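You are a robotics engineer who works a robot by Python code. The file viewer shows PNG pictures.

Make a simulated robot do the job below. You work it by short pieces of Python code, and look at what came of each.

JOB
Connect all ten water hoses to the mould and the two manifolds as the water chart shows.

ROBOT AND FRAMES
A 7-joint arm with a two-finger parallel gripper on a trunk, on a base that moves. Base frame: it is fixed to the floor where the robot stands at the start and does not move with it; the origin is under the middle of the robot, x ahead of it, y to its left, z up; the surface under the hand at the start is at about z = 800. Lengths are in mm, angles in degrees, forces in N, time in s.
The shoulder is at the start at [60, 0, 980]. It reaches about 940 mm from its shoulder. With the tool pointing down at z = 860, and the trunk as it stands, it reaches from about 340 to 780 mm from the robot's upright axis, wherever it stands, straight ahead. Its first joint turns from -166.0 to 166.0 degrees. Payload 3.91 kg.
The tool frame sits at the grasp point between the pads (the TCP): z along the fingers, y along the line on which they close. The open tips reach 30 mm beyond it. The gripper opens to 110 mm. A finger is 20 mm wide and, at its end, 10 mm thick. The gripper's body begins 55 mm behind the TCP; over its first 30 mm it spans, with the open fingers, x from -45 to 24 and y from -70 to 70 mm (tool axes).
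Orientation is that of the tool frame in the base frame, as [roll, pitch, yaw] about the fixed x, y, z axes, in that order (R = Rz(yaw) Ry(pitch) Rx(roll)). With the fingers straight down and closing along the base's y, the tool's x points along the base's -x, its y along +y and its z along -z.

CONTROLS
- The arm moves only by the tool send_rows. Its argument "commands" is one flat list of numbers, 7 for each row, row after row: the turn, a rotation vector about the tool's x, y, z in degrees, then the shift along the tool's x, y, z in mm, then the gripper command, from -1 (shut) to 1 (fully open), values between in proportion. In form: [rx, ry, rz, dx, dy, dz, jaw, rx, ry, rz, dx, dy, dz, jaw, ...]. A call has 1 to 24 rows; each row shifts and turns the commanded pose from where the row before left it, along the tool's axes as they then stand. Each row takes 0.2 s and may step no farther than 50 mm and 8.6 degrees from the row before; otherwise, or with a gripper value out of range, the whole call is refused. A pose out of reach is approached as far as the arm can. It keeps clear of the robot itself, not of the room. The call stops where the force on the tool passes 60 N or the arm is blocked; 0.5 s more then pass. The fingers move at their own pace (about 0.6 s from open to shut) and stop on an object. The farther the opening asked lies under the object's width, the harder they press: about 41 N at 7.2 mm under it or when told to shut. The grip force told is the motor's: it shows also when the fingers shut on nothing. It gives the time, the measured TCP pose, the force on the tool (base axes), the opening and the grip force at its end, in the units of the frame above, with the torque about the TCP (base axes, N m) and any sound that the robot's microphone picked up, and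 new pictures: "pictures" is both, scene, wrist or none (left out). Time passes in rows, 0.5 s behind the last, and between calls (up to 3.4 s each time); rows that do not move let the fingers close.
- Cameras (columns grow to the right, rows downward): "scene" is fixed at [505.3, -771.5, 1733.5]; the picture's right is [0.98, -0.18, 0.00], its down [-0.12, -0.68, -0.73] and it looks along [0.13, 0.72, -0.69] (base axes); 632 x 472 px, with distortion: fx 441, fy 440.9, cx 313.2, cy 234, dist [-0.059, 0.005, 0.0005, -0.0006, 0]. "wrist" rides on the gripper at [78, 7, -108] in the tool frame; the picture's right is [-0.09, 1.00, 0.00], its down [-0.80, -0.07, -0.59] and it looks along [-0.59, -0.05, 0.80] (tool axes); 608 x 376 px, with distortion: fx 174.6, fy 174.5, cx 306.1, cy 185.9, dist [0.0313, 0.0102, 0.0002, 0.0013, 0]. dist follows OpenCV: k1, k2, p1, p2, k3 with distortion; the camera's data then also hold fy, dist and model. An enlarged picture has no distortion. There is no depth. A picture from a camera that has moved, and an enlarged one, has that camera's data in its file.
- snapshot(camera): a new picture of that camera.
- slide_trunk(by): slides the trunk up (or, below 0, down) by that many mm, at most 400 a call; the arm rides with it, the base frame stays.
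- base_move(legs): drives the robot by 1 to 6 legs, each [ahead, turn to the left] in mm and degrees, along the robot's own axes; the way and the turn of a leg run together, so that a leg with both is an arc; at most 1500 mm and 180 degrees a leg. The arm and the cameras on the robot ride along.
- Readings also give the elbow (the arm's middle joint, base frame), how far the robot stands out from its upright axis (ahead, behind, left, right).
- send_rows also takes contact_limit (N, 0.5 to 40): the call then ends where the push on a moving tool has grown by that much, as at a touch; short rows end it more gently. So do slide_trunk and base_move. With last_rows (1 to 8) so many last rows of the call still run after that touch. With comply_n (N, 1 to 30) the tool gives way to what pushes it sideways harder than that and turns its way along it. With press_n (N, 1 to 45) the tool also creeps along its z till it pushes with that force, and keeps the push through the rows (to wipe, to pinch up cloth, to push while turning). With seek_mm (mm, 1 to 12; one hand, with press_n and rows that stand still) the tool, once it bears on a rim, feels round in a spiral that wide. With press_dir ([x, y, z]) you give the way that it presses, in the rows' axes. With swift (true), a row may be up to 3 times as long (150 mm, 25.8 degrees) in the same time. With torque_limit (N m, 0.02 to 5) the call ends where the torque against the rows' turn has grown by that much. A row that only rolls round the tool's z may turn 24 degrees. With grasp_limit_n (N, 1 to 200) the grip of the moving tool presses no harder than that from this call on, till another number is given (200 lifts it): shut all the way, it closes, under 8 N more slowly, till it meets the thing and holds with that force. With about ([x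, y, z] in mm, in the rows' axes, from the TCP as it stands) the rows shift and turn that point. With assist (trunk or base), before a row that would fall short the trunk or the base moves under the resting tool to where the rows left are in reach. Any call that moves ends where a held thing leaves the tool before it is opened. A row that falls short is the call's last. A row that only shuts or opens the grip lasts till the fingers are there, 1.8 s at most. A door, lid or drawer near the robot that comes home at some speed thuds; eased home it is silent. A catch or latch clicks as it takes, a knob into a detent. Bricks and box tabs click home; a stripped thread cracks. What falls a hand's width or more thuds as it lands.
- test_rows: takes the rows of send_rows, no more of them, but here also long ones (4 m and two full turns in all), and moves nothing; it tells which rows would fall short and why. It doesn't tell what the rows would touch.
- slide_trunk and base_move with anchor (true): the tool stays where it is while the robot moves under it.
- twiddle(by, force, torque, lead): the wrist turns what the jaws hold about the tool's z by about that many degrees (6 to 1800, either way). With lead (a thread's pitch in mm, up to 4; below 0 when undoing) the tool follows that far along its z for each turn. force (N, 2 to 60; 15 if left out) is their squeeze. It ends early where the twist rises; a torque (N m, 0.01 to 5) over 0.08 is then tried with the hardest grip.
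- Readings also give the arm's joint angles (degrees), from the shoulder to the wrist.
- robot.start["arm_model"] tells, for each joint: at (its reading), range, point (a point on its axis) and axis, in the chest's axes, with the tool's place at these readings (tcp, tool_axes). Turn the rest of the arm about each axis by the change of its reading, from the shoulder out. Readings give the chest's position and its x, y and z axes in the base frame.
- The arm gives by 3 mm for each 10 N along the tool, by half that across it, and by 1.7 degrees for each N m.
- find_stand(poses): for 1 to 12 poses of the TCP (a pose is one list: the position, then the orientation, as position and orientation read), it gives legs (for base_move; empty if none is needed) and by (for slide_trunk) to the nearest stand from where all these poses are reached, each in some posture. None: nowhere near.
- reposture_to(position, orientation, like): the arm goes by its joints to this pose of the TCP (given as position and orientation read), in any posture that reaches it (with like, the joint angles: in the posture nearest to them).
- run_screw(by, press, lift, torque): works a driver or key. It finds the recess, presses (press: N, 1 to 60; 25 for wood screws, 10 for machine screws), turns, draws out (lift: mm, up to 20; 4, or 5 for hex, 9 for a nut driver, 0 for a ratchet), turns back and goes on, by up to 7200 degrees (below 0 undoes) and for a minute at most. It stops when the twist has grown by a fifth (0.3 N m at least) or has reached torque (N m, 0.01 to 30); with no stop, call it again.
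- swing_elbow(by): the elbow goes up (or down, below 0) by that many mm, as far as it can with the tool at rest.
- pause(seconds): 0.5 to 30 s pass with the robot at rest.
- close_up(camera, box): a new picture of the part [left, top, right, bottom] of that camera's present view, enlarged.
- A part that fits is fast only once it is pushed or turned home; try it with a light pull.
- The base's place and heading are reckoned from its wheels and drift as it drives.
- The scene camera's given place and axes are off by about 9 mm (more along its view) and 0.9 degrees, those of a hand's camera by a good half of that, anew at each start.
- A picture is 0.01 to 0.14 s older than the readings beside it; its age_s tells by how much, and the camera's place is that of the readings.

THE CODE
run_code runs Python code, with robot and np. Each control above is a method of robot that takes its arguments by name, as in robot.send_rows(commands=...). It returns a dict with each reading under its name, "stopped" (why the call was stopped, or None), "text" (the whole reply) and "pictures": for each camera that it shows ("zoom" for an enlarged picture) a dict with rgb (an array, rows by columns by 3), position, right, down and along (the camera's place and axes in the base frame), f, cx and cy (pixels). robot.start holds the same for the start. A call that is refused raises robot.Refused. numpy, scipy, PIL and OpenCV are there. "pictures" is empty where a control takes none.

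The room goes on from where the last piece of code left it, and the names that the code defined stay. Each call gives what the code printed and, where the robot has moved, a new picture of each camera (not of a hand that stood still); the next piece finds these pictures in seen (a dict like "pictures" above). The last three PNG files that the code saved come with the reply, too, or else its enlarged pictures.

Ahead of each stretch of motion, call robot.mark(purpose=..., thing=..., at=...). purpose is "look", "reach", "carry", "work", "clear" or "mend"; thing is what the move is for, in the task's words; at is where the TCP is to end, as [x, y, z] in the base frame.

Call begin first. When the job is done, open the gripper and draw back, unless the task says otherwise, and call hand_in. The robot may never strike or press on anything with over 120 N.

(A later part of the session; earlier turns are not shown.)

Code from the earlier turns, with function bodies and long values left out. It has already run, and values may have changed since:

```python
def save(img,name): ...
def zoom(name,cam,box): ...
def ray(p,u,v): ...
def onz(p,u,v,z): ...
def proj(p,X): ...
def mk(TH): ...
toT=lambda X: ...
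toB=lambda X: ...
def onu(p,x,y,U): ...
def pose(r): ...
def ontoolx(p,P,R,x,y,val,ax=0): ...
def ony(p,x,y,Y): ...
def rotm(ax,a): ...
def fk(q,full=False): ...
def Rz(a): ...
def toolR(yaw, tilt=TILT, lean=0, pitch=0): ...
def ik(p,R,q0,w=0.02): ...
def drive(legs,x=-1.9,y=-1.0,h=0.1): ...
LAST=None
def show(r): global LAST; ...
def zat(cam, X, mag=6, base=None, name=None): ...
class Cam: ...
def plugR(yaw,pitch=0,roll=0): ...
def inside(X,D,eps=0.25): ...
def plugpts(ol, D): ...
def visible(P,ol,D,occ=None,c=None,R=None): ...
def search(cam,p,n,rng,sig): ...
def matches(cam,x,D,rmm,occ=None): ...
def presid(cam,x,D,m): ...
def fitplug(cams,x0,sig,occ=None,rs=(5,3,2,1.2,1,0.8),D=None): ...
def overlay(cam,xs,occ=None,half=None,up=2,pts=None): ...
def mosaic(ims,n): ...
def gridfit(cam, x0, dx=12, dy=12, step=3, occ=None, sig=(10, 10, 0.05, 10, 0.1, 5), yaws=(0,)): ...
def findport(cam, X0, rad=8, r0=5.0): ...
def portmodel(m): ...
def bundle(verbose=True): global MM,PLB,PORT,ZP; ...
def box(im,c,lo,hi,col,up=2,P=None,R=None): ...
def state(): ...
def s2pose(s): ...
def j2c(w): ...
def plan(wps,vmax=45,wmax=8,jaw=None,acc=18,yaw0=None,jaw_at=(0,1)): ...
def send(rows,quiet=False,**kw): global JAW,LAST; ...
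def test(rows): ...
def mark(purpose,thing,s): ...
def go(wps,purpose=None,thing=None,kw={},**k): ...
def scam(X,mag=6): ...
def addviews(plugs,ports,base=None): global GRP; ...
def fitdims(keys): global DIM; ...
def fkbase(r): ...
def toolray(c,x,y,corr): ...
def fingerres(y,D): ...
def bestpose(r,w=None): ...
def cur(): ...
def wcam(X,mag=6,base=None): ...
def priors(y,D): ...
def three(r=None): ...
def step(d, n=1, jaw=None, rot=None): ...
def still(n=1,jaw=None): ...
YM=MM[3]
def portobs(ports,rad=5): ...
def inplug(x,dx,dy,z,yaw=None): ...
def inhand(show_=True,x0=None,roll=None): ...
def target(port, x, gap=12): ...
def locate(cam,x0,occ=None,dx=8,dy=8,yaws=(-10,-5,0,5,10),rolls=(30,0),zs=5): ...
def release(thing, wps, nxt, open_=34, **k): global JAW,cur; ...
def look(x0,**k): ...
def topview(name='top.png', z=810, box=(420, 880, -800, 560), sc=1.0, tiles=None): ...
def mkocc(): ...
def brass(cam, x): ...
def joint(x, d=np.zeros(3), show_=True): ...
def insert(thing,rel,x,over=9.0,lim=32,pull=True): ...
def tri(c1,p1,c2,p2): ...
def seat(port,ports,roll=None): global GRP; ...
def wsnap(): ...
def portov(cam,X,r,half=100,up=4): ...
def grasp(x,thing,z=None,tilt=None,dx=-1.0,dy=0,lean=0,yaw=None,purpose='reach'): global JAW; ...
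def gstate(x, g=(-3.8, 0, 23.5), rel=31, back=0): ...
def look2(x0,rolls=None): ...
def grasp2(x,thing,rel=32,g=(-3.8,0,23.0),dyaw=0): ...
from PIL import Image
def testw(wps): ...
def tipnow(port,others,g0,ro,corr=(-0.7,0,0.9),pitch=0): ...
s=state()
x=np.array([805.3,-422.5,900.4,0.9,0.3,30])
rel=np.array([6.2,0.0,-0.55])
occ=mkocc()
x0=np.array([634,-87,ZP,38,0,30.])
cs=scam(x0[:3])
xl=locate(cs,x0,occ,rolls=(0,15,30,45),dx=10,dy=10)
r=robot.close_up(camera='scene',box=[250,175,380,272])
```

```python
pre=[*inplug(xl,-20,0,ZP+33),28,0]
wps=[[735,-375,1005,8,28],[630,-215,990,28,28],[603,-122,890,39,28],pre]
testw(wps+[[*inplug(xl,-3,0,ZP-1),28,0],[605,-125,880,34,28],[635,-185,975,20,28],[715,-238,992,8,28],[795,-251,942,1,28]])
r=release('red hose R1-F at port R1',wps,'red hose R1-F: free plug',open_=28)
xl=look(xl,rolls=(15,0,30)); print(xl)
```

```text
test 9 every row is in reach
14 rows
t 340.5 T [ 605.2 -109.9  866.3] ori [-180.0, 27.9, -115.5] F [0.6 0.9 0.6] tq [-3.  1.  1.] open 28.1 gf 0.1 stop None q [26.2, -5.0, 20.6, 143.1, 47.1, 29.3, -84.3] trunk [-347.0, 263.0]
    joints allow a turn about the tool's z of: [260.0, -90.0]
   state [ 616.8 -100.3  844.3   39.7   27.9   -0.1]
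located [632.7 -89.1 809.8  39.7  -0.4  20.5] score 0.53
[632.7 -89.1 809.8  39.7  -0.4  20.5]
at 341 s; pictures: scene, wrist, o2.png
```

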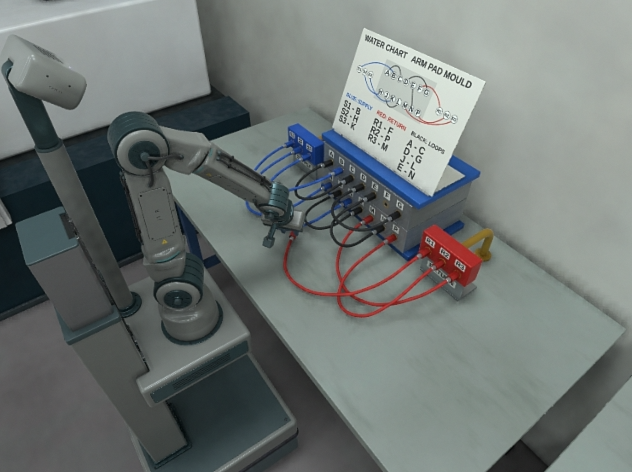

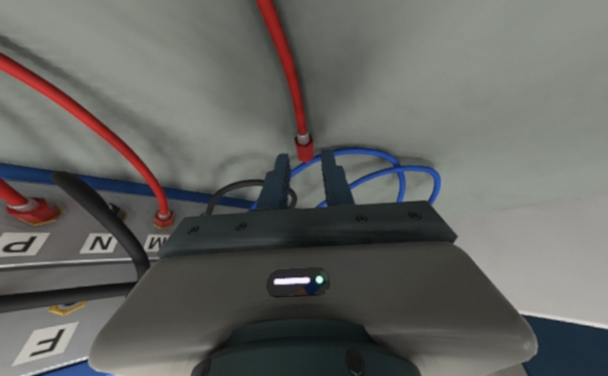

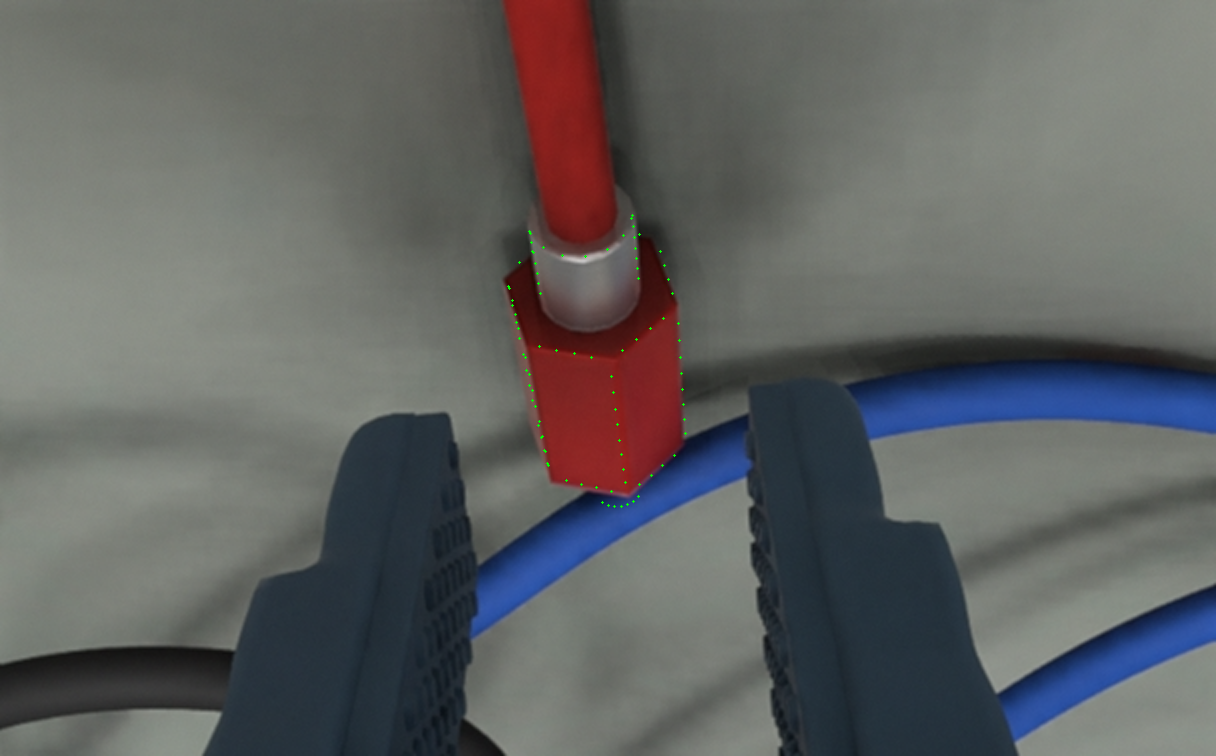

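```python
c=wcam(xl[:3],4.5)
rgb=c.rgb.astype(int); blue=(rgb[...,2]>rgb[...,0]+60)&(rgb[...,2]>110)
Rm=Rz(xl[3])
for col in (260,290,345,365,440,470,500,540):
    ys=np.where(blue[:330,col])[0]
    if len(ys)==0: continue
    y=(ys.min()+ys[ys<ys.min()+45].max())/2
    out=[]
    for z in (810,815,820):
        dvec=np.ravel(c.ray(np.array([col,y]))); X=c.o+dvec*(z-c.o[2])/dvec[2]; out.append(np.round(Rm.T@(X-xl[:3]),1).tolist())
    print(col,y,out)
```

```text
Traceback (most recent call last):
  File "code138", line 10, in <module>
    dvec=np.ravel(c.ray(np.array([col,y]))); X=c.o+dvec*(z-c.o[2])/dvec[2]; out.append(np.round(Rm.T@(X-xl[:3]),1).tolist())
                  ~~~~~^^^^^^^^^^^^^^^^^^^
TypeError: Cam.ray() missing 1 required positional argument: 'y'
at 341 s; pictures: 1307_zoom.png
```

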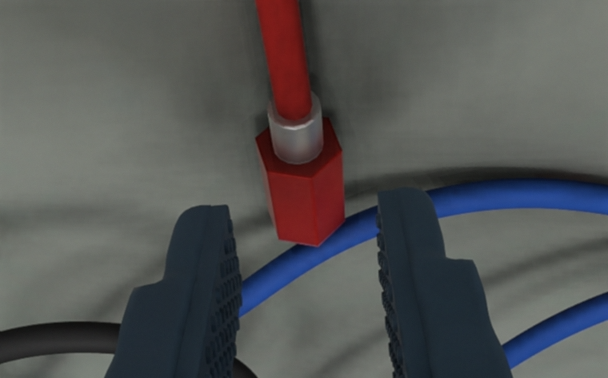

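```python
for col,y in ((260,286),(290,265),(360,226),(450,200),(500,195),(560,194)):
    out=[]
    for z in (808,813,818):
        dvec=np.ravel(c.ray(col,y)); X=c.o+dvec*(z-c.o[2])/dvec[2]; out.append(np.round(Rm.T@(X-xl[:3]),1).tolist())
    print(col,y,out)
```

```text
260 286 [[52.8, -18.0, -1.8], [44.2, -16.9, 3.2], [35.6, -15.9, 8.2]]
290 265 [[41.9, -7.6, -1.8], [33.8, -6.9, 3.2], [25.7, -6.3, 8.2]]
360 226 [[24.7, 13.5, -1.8], [17.3, 13.3, 3.2], [9.8, 13.1, 8.2]]
450 200 [[16.2, 37.4, -1.8], [9.1, 36.2, 3.2], [2.0, 35.0, 8.2]]
500 195 [[15.9, 50.4, -1.8], [8.8, 48.7, 3.2], [1.7, 47.0, 8.2]]
560 194 [[17.7, 66.3, -1.8], [10.6, 63.9, 3.2], [3.4, 61.6, 8.2]]
at 341 s; pictures: none, as the robot has not moved
```

```python
x=grasp(xl,'red hose R1-F: free plug',tilt=28,dx=-2.5); x=joint(x); tF=target('F',x); print(np.round(tF,1))
```

```text
t 343.8 T [620.5 -99.  831.4] ori [-180.0, 27.9, -115.5] F [-0.4  0.1  0.1] tq [ 0.  0. -2.] open 19.0 gf 41.2 stop None q [24.2, 2.5, 22.1, 143.6, 54.9, 21.2, -91.5] trunk [-348.0, 262.0]
    mean force: [-0.22, -0.1, 0.28] | joints allow a turn about the tool's z of: [260.0, -80.0] | a touch in row 9; it went on from row 10
   state [631.3 -90.  809.   39.6  27.9  -0. ]
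plug [632.5 -89.2 810.9  40.5  -0.6  21.9] score 0.72 0.35 65 in tool [-4.3 -0.2 26. ]
tip hidden from scene 0.0
[ 795.4 -251.8  940.5    0.3   28.5    0. ]
at 344 s; pictures: scene, wrist, o1.png
```

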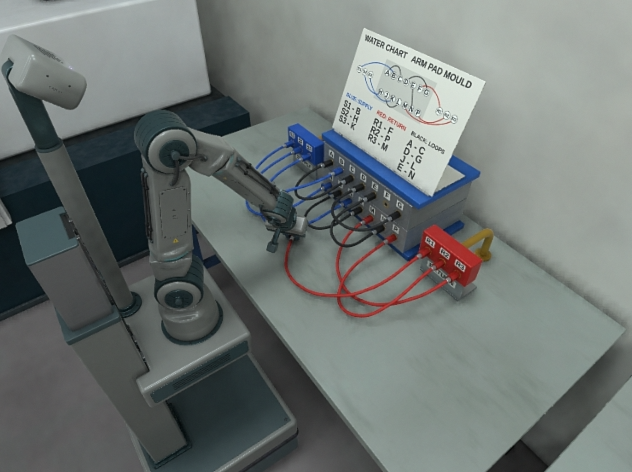

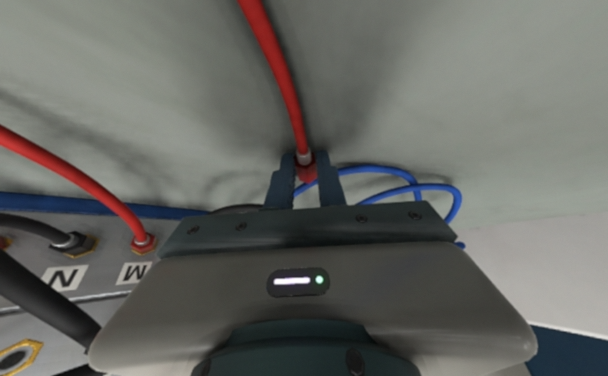

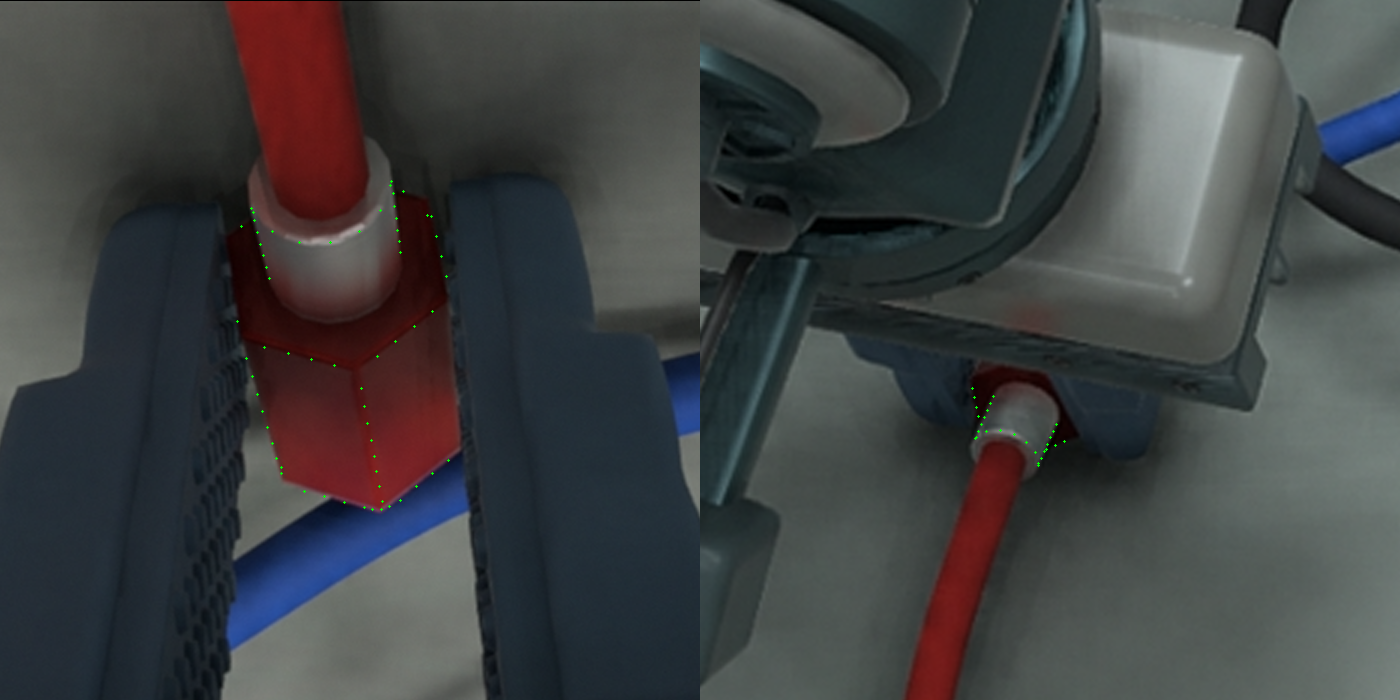

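```python
x[:3]+=cur()[1]@[-0.7,0,1.0]; tF=target('F',x)
wps=[[616,-103,815,39.6,28],[603,-125,880,34,28],[635,-185,975,20,28],[715,-238,992,8,28],[772,tF[1],tF[2]+16,2,tF[4]],tF]
rows,_=plan(wps,vmax=30,wmax=6,acc=6); test(rows)
r=go(wps,'carry','red hose R1-F to port F',vmax=30,wmax=6,acc=6)
if not r['stopped']:
    rel,x,new=seat('F',[],roll=22)
```

```text
test 18 every row is in reach
18 rows
t 348.0 T [ 779.9 -254.3  964.4] ori [179.6, 28.7, -155.1] F [-0.8  0.7 -0.7] tq [ 6. -4.  1.] open 19.0 gf 41.1 stop None q [36.5, 10.6, 24.8, 107.7, 3.9, 34.8, -15.9] trunk [-348.0, 262.0]
    joints allow a turn about the tool's z of: [200.0, -210.0]
   state [ 794.5 -254.5  942.     0.3   28.7    0.3]
F [ 0.  -0.3  0.3] 4.91 0.05 ; 
fit [0.06, -0.18, 0.14, -0.01, -0.02, -0.02] res [ 0. -0.]
plug [ 796.4 -254.7  943.6    1.3    1.1   25.7] score 0.68 0.47 71 in tool [-4.6 -0.2 26.5]
cam shift [ 0.1 -0.3  0.2] port-tip (along, left, up) [12.53, 2.33, -1.54] yaw 0.4 pitch 1.1
joint [ 797.  -254.8  943.2    1.3    1.4   25.5] 0.45 in tool [-4.9 -0.3 27.1]
cam shift [ 0.1 -0.3  0.2] port-tip (along, left, up) [11.95, 2.38, -1.31] yaw 0.4 pitch 1.4
at 348 s; pictures: scene, wrist, o2.png, o1.png
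```

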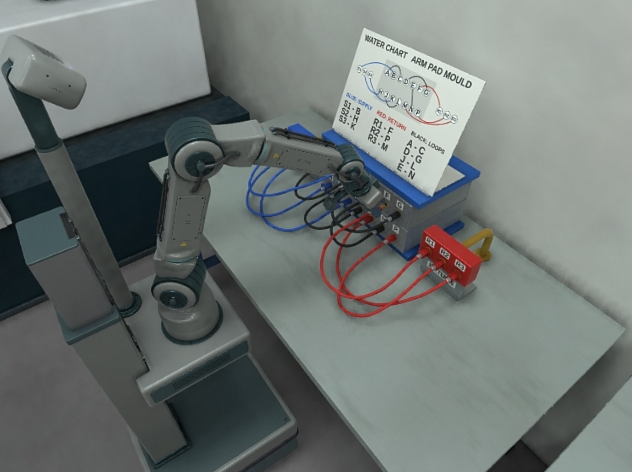

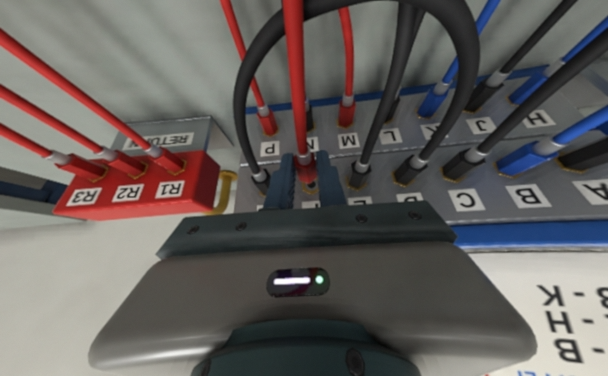

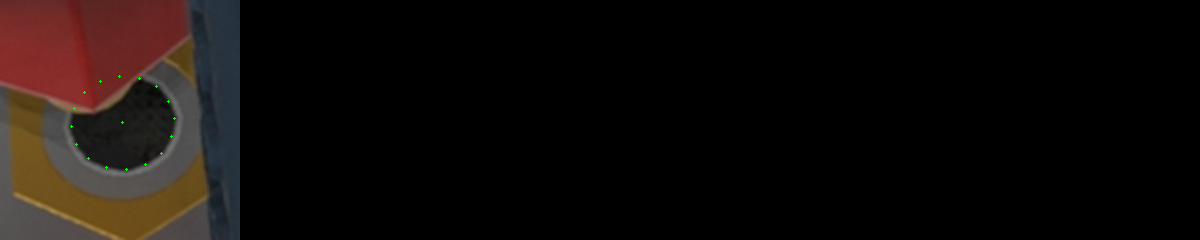

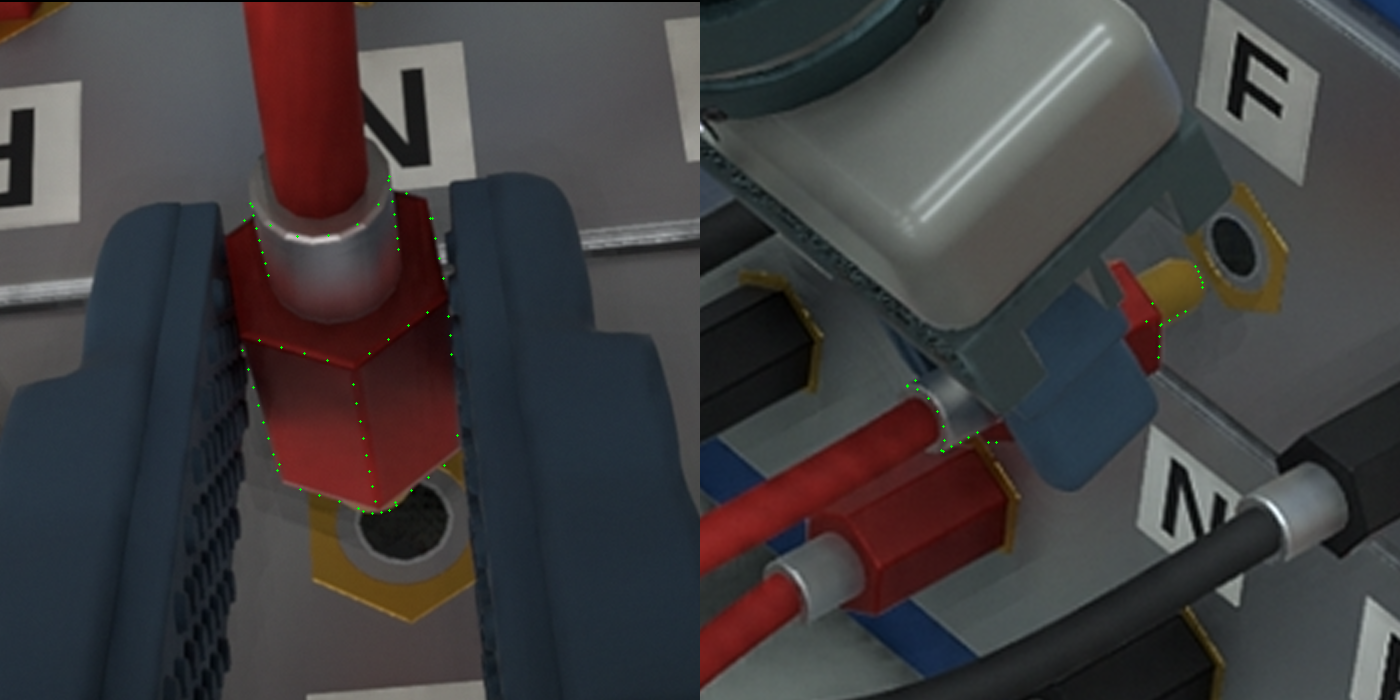

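```python
s=state(); mark('work','red hose R1-F: plug into port F',[s[0]+26,s[1]+2.7,s[2]-1,*s[3:]])
r=send(step(Rz(YM)@[7.5,2.3,-1.0],2)+still(1))
xx=tipnow('F',[],[-4.6,-0.2,26.5],25.5,corr=(-0.4,0,0.7),pitch=1)
```

```text
t 349.1 T [ 786.2 -252.5  963.3] ori [179.6, 28.7, -155.1] F [-0.  -0.3 -1.9] tq [ 0.  1. -2.] open 19.0 gf 41.0 stop None q [35.4, 11.6, 24.5, 106.7, 2.8, 34.8, -14.6] trunk [-348.0, 262.0]
    joints allow a turn about the tool's z of: [200.0, -210.0]
   state [ 801.3 -251.6  940.8    0.2   28.7    0.3]
F [ 0.  -0.1  0. ] 4.97 0.05 ; 
[ 803.4 -251.8  942.3    1.2    1.2   24.9] 0.44 69 [-4.8 -0.2 26.7]
port-tip [ 4.7 -0.1 -0. ]
at 349 s; pictures: scene, wrist, o1.png
```

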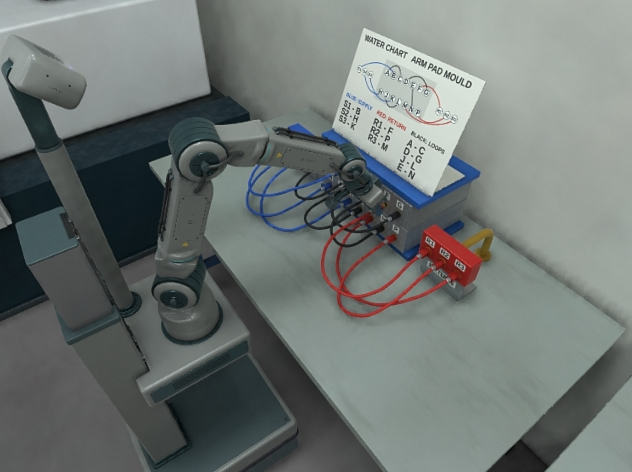

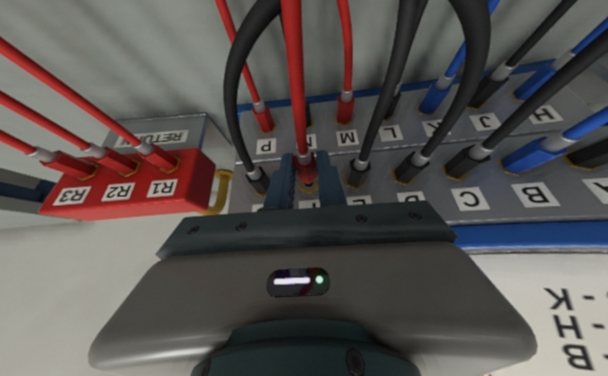

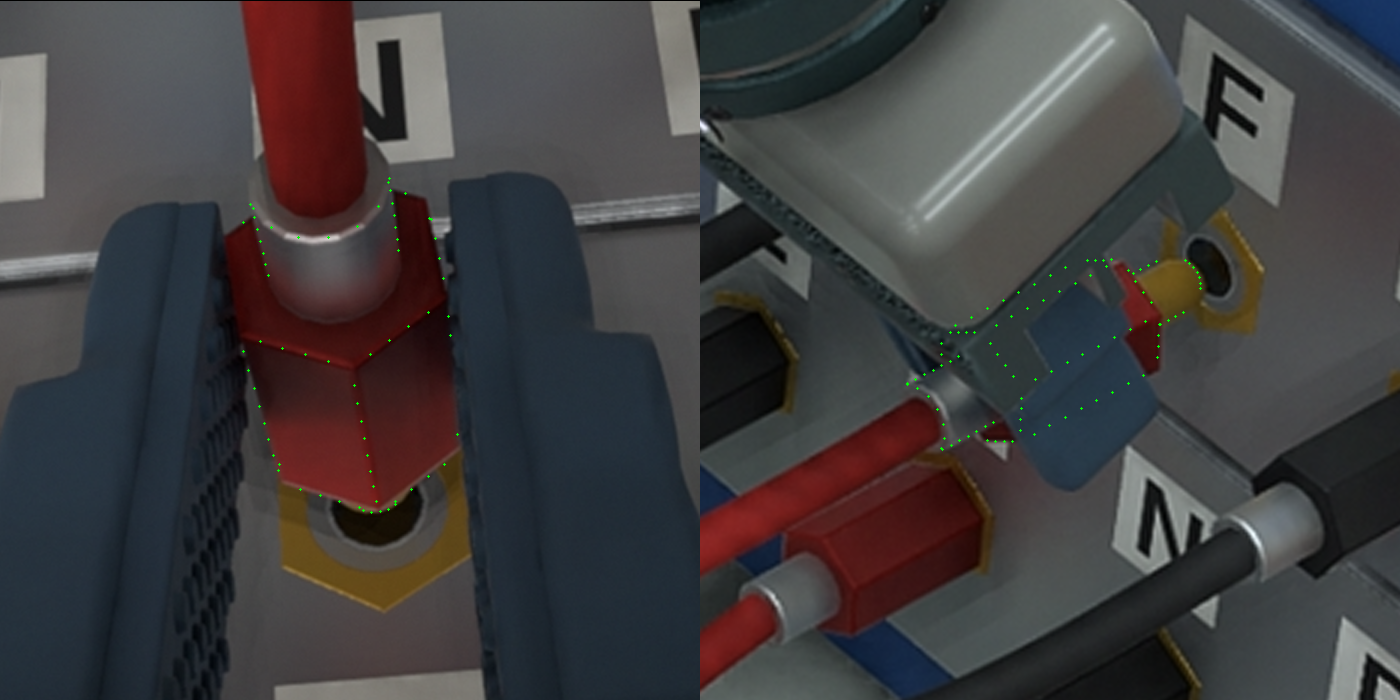

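```python
x=xx.copy(); x[4]=1.0; rel=np.array([4.7,-0.2,0.0])
ok=insert('red hose R1-F: plug into port F',rel,x); print(ok)
```

```text
t 351.0 T [ 806.7 -252.   963.4] ori [179.7, 27.7, -154.9] F [-22.9  -0.7   4. ] tq [ 2. 40.  7.] open 18.8 gf 41.0 stop None q [32.7, 15.0, 23.4, 102.0, -0.4, 37.1, -11.4] trunk [-348.0, 262.0]
    joints allow a turn about the tool's z of: [200.0, -210.0] | heard: snap
   state [ 820.7 -251.3  941.2    0.4   27.7    0.3]
advance 19.4 of 18.7 snap True
t 352.0 T [ 805.8 -251.7  962.3] ori [179.7, 29.4, -155.1] F [ 9.8 -1.   3.1] tq [ -4. -26.  -8.] open 18.8 gf 41.4 stop None q [33.7, 13.7, 23.8, 104.2, 1.1, 34.3, -12.6] trunk [-348.0, 262.0]
    mean force: [8.97, 2.27, 2.69] | joints allow a turn about the tool's z of: [200.0, -210.0]
   state [ 821.2 -251.2  940.3    0.1   29.5    0.3]
pull: moved 0.5 force 9.1
True
at 352 s; pictures: scene, wrist
```

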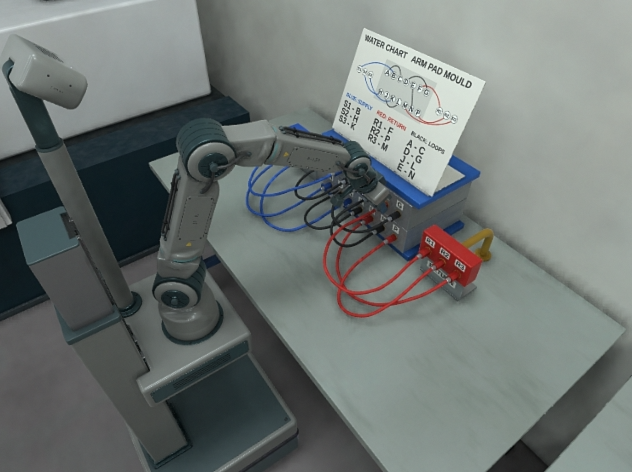

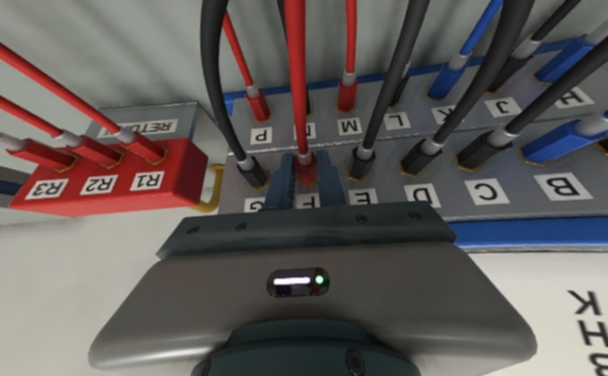

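```python
F=toT(LAST.get('mean force',LAST['contact_force'])); s=state()
end=[530,-215,1070,0,22,0]
mark('clear','red hose R1-F at port F',end)
send(step(F*0.33,1)+still(1,34),quiet=True)
s=state()
r=go([[*(s[:3]+[-16,0,40]),*s[3:]],[720,-242,1035,0,27],end],jaw=100,jaw_at=(.45,1))
def zs(box,name):
    r=robot.close_up(camera='scene',box=box); Image.fromarray(r['pictures']['zoom']['rgb']).resize((1264,944),Image.LANCZOS).save(name)
zs([230,105,500,330],'z1.png'); zs([275,120,380,200],'z2.png'); zs([345,180,475,278],'z3.png')
```

```text
10 rows
t 357.5 T [ 518.5 -214.6 1095.5] ori [179.8, 21.7, -155.1] F [0.2 0.1 0.1] tq [ 0.  1. -1.] open 100.3 gf 0.1 stop None q [-37.3, -39.2, -26.6, 120.8, -21.9, 74.0, 15.1] trunk [-348.0, 262.0]
    joints allow a turn about the tool's z of: [0.0, -230.0]
   state [ 530.6 -214.5 1071.9    0.1   21.7    0.1]
at 357 s; pictures: scene, wrist, z1.png, z2.png, z3.png
```

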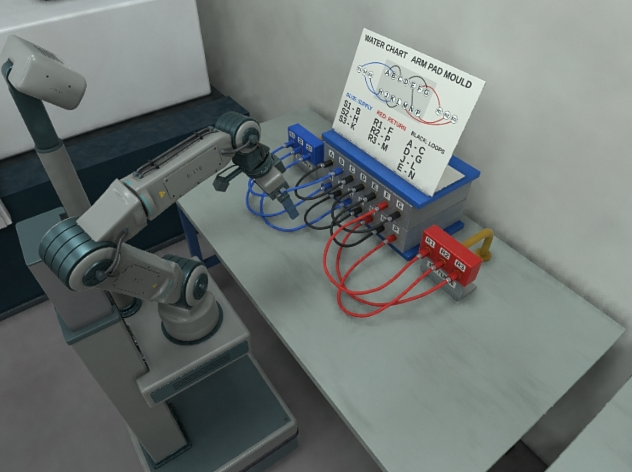

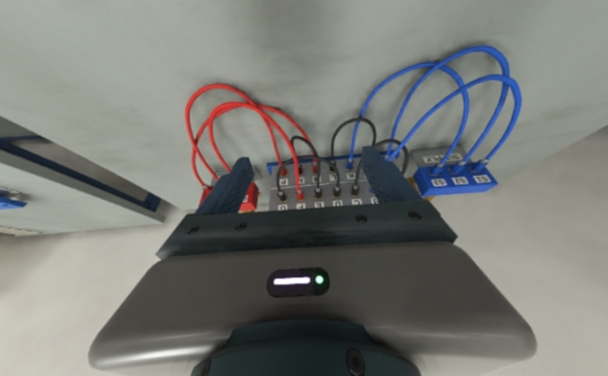

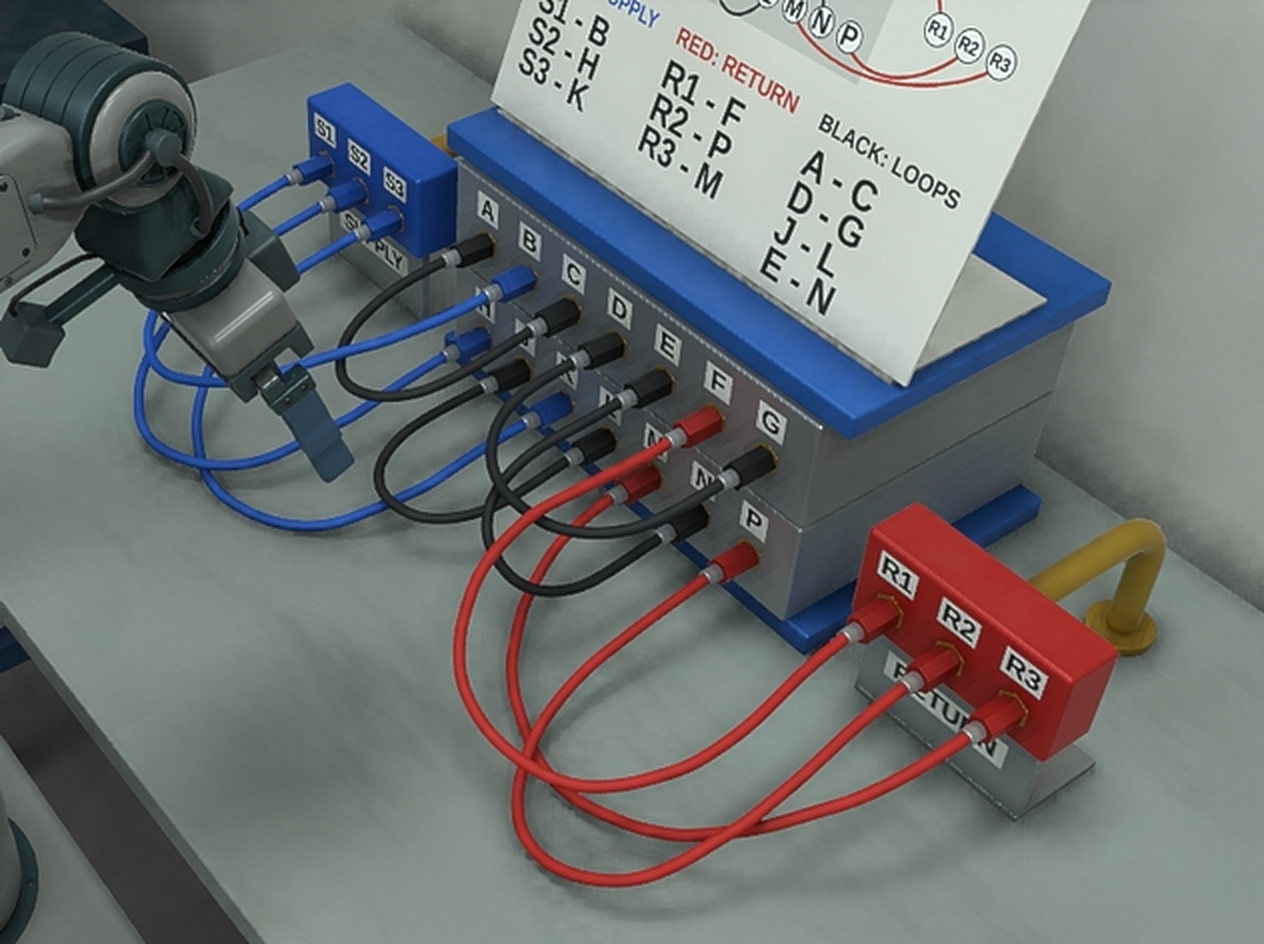

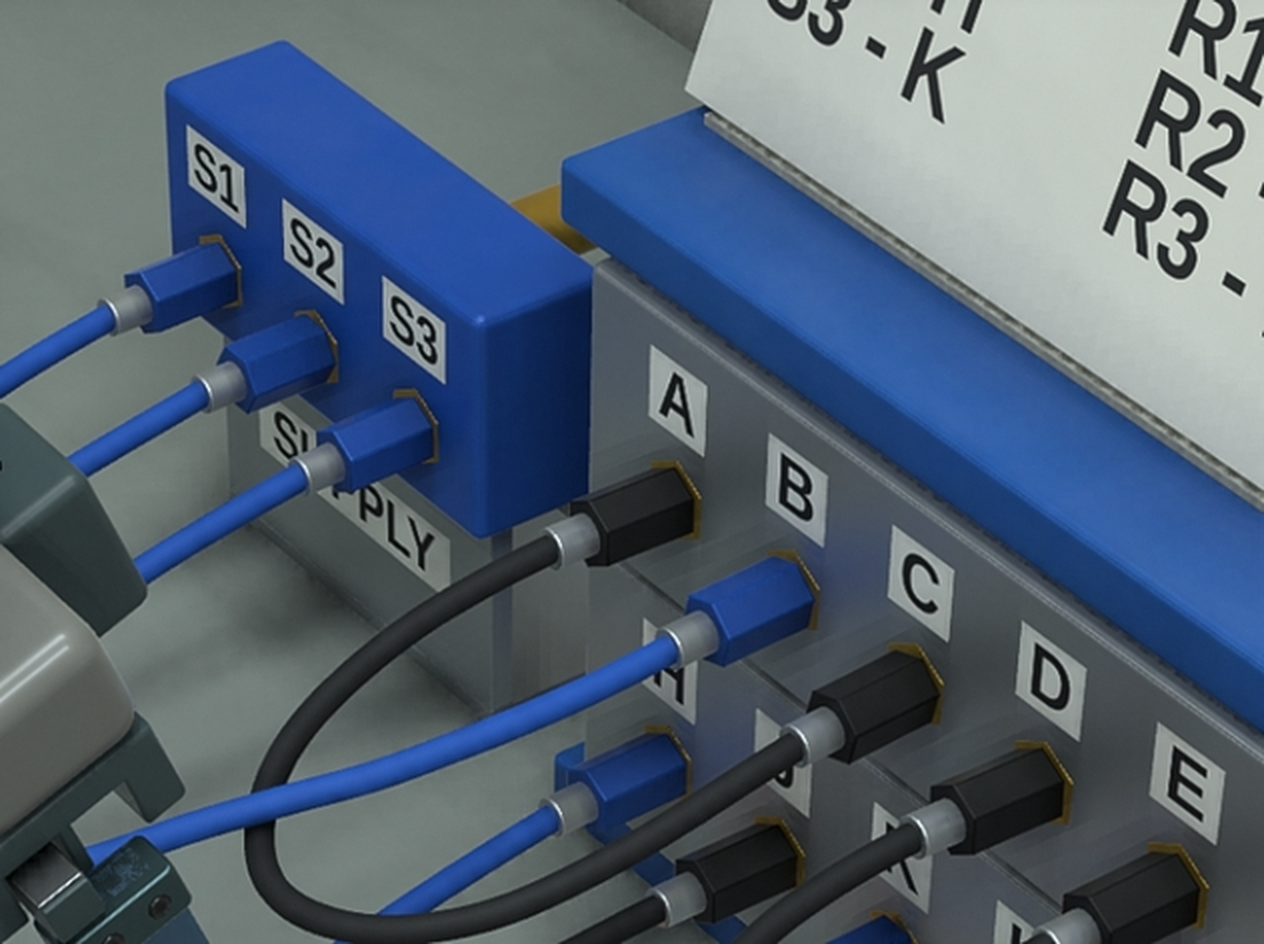

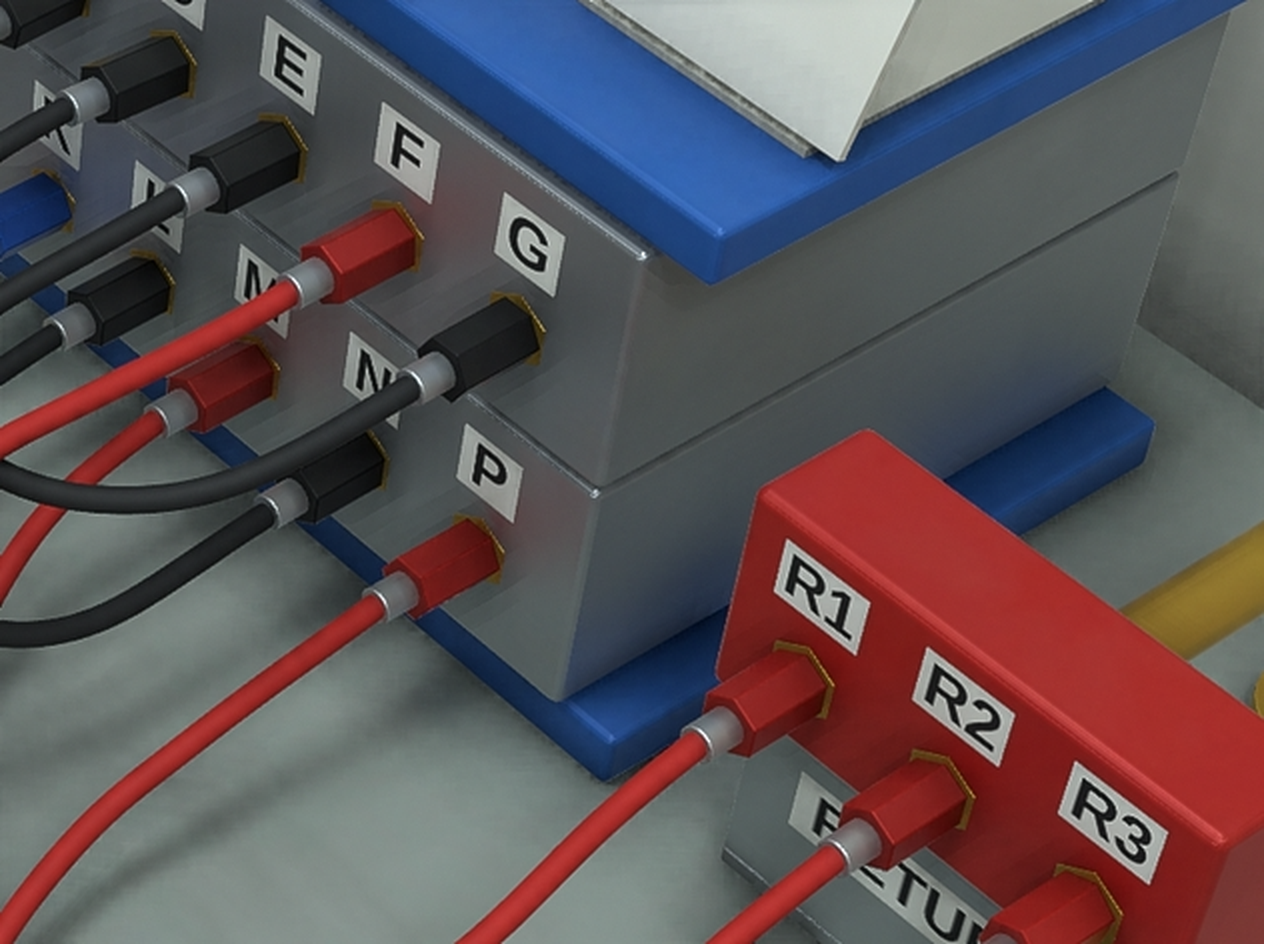

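```python
r=robot.close_up(camera='wrist',box=[300,35,560,215]); Image.fromarray(r['pictures']['zoom']['rgb']).rotate(180).resize((1216,752),Image.LANCZOS).save('z1.png')
zs([325,20,495,200],'z2.png'); zs([310,165,390,235],'z3.png')
```

```text
at 357 s; pictures: z1.png, z2.png, z3.png
```

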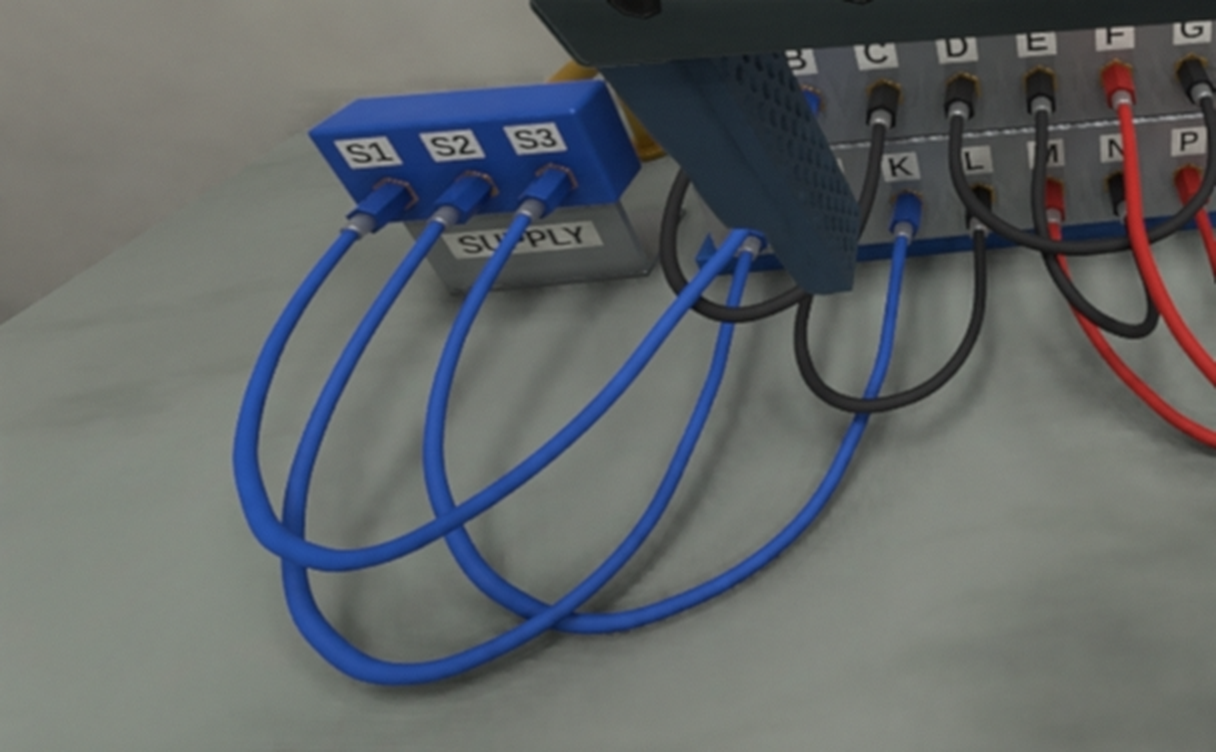

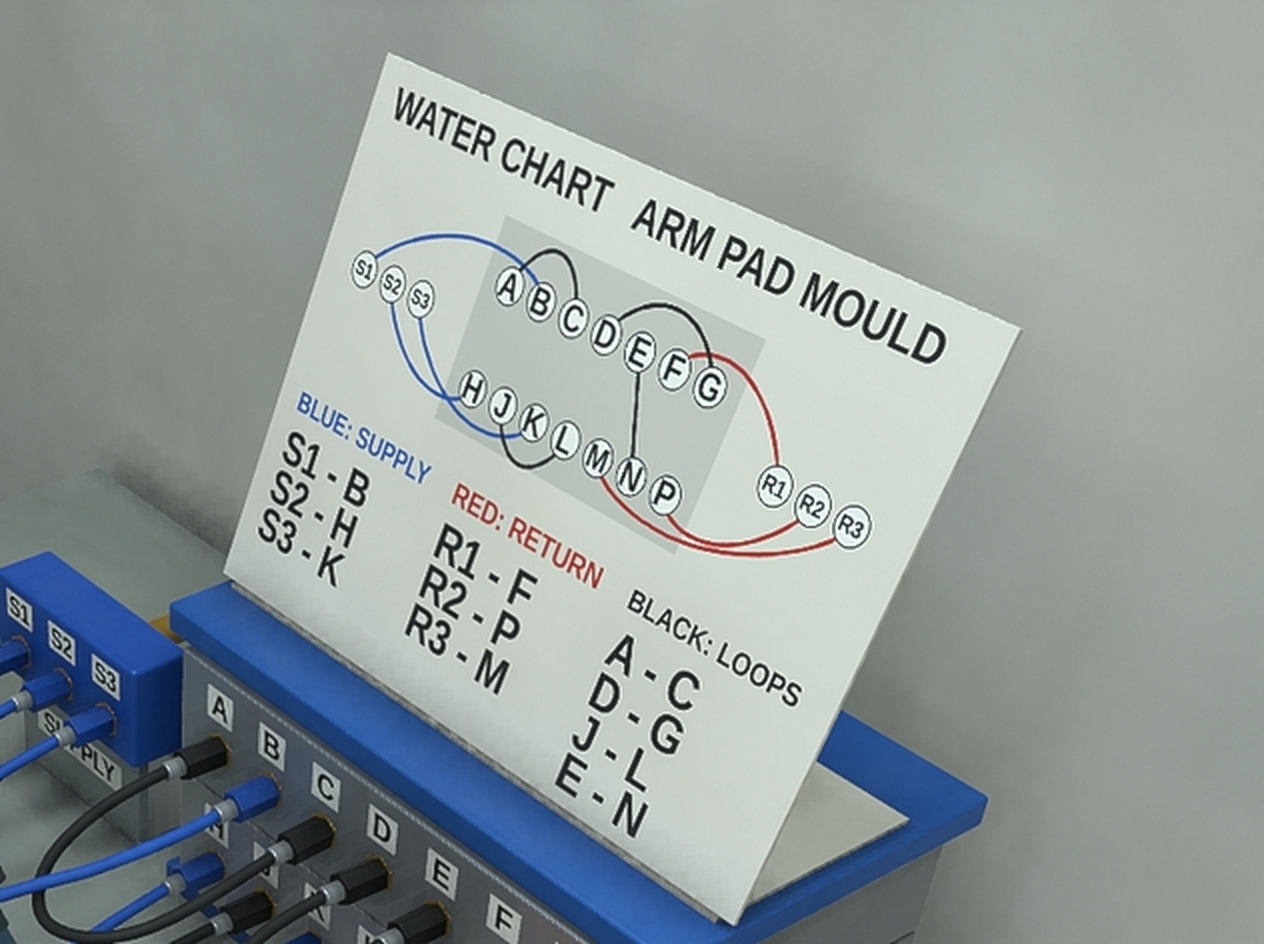

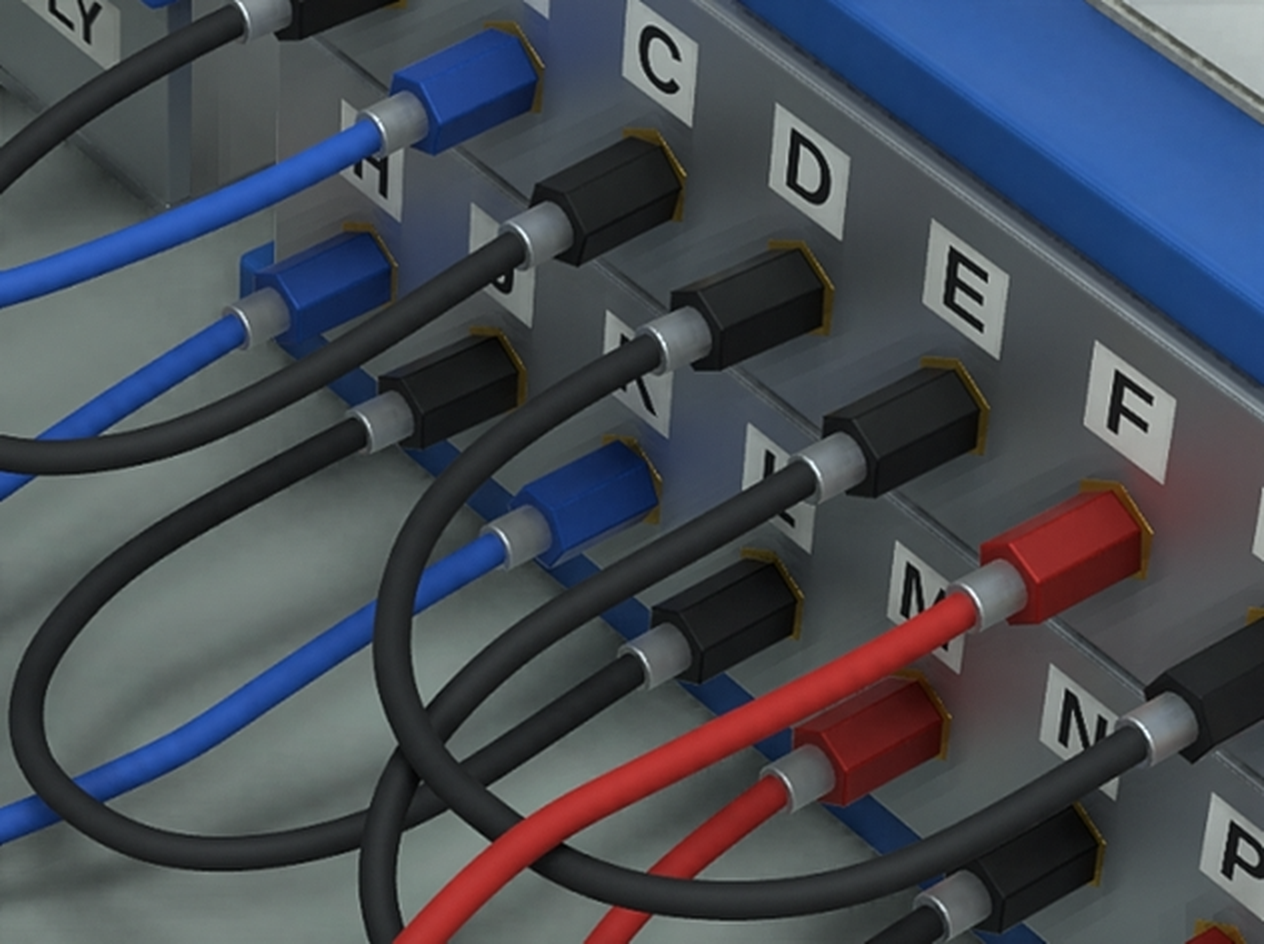

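Request:
hand_in()

```text
Handed in.
```

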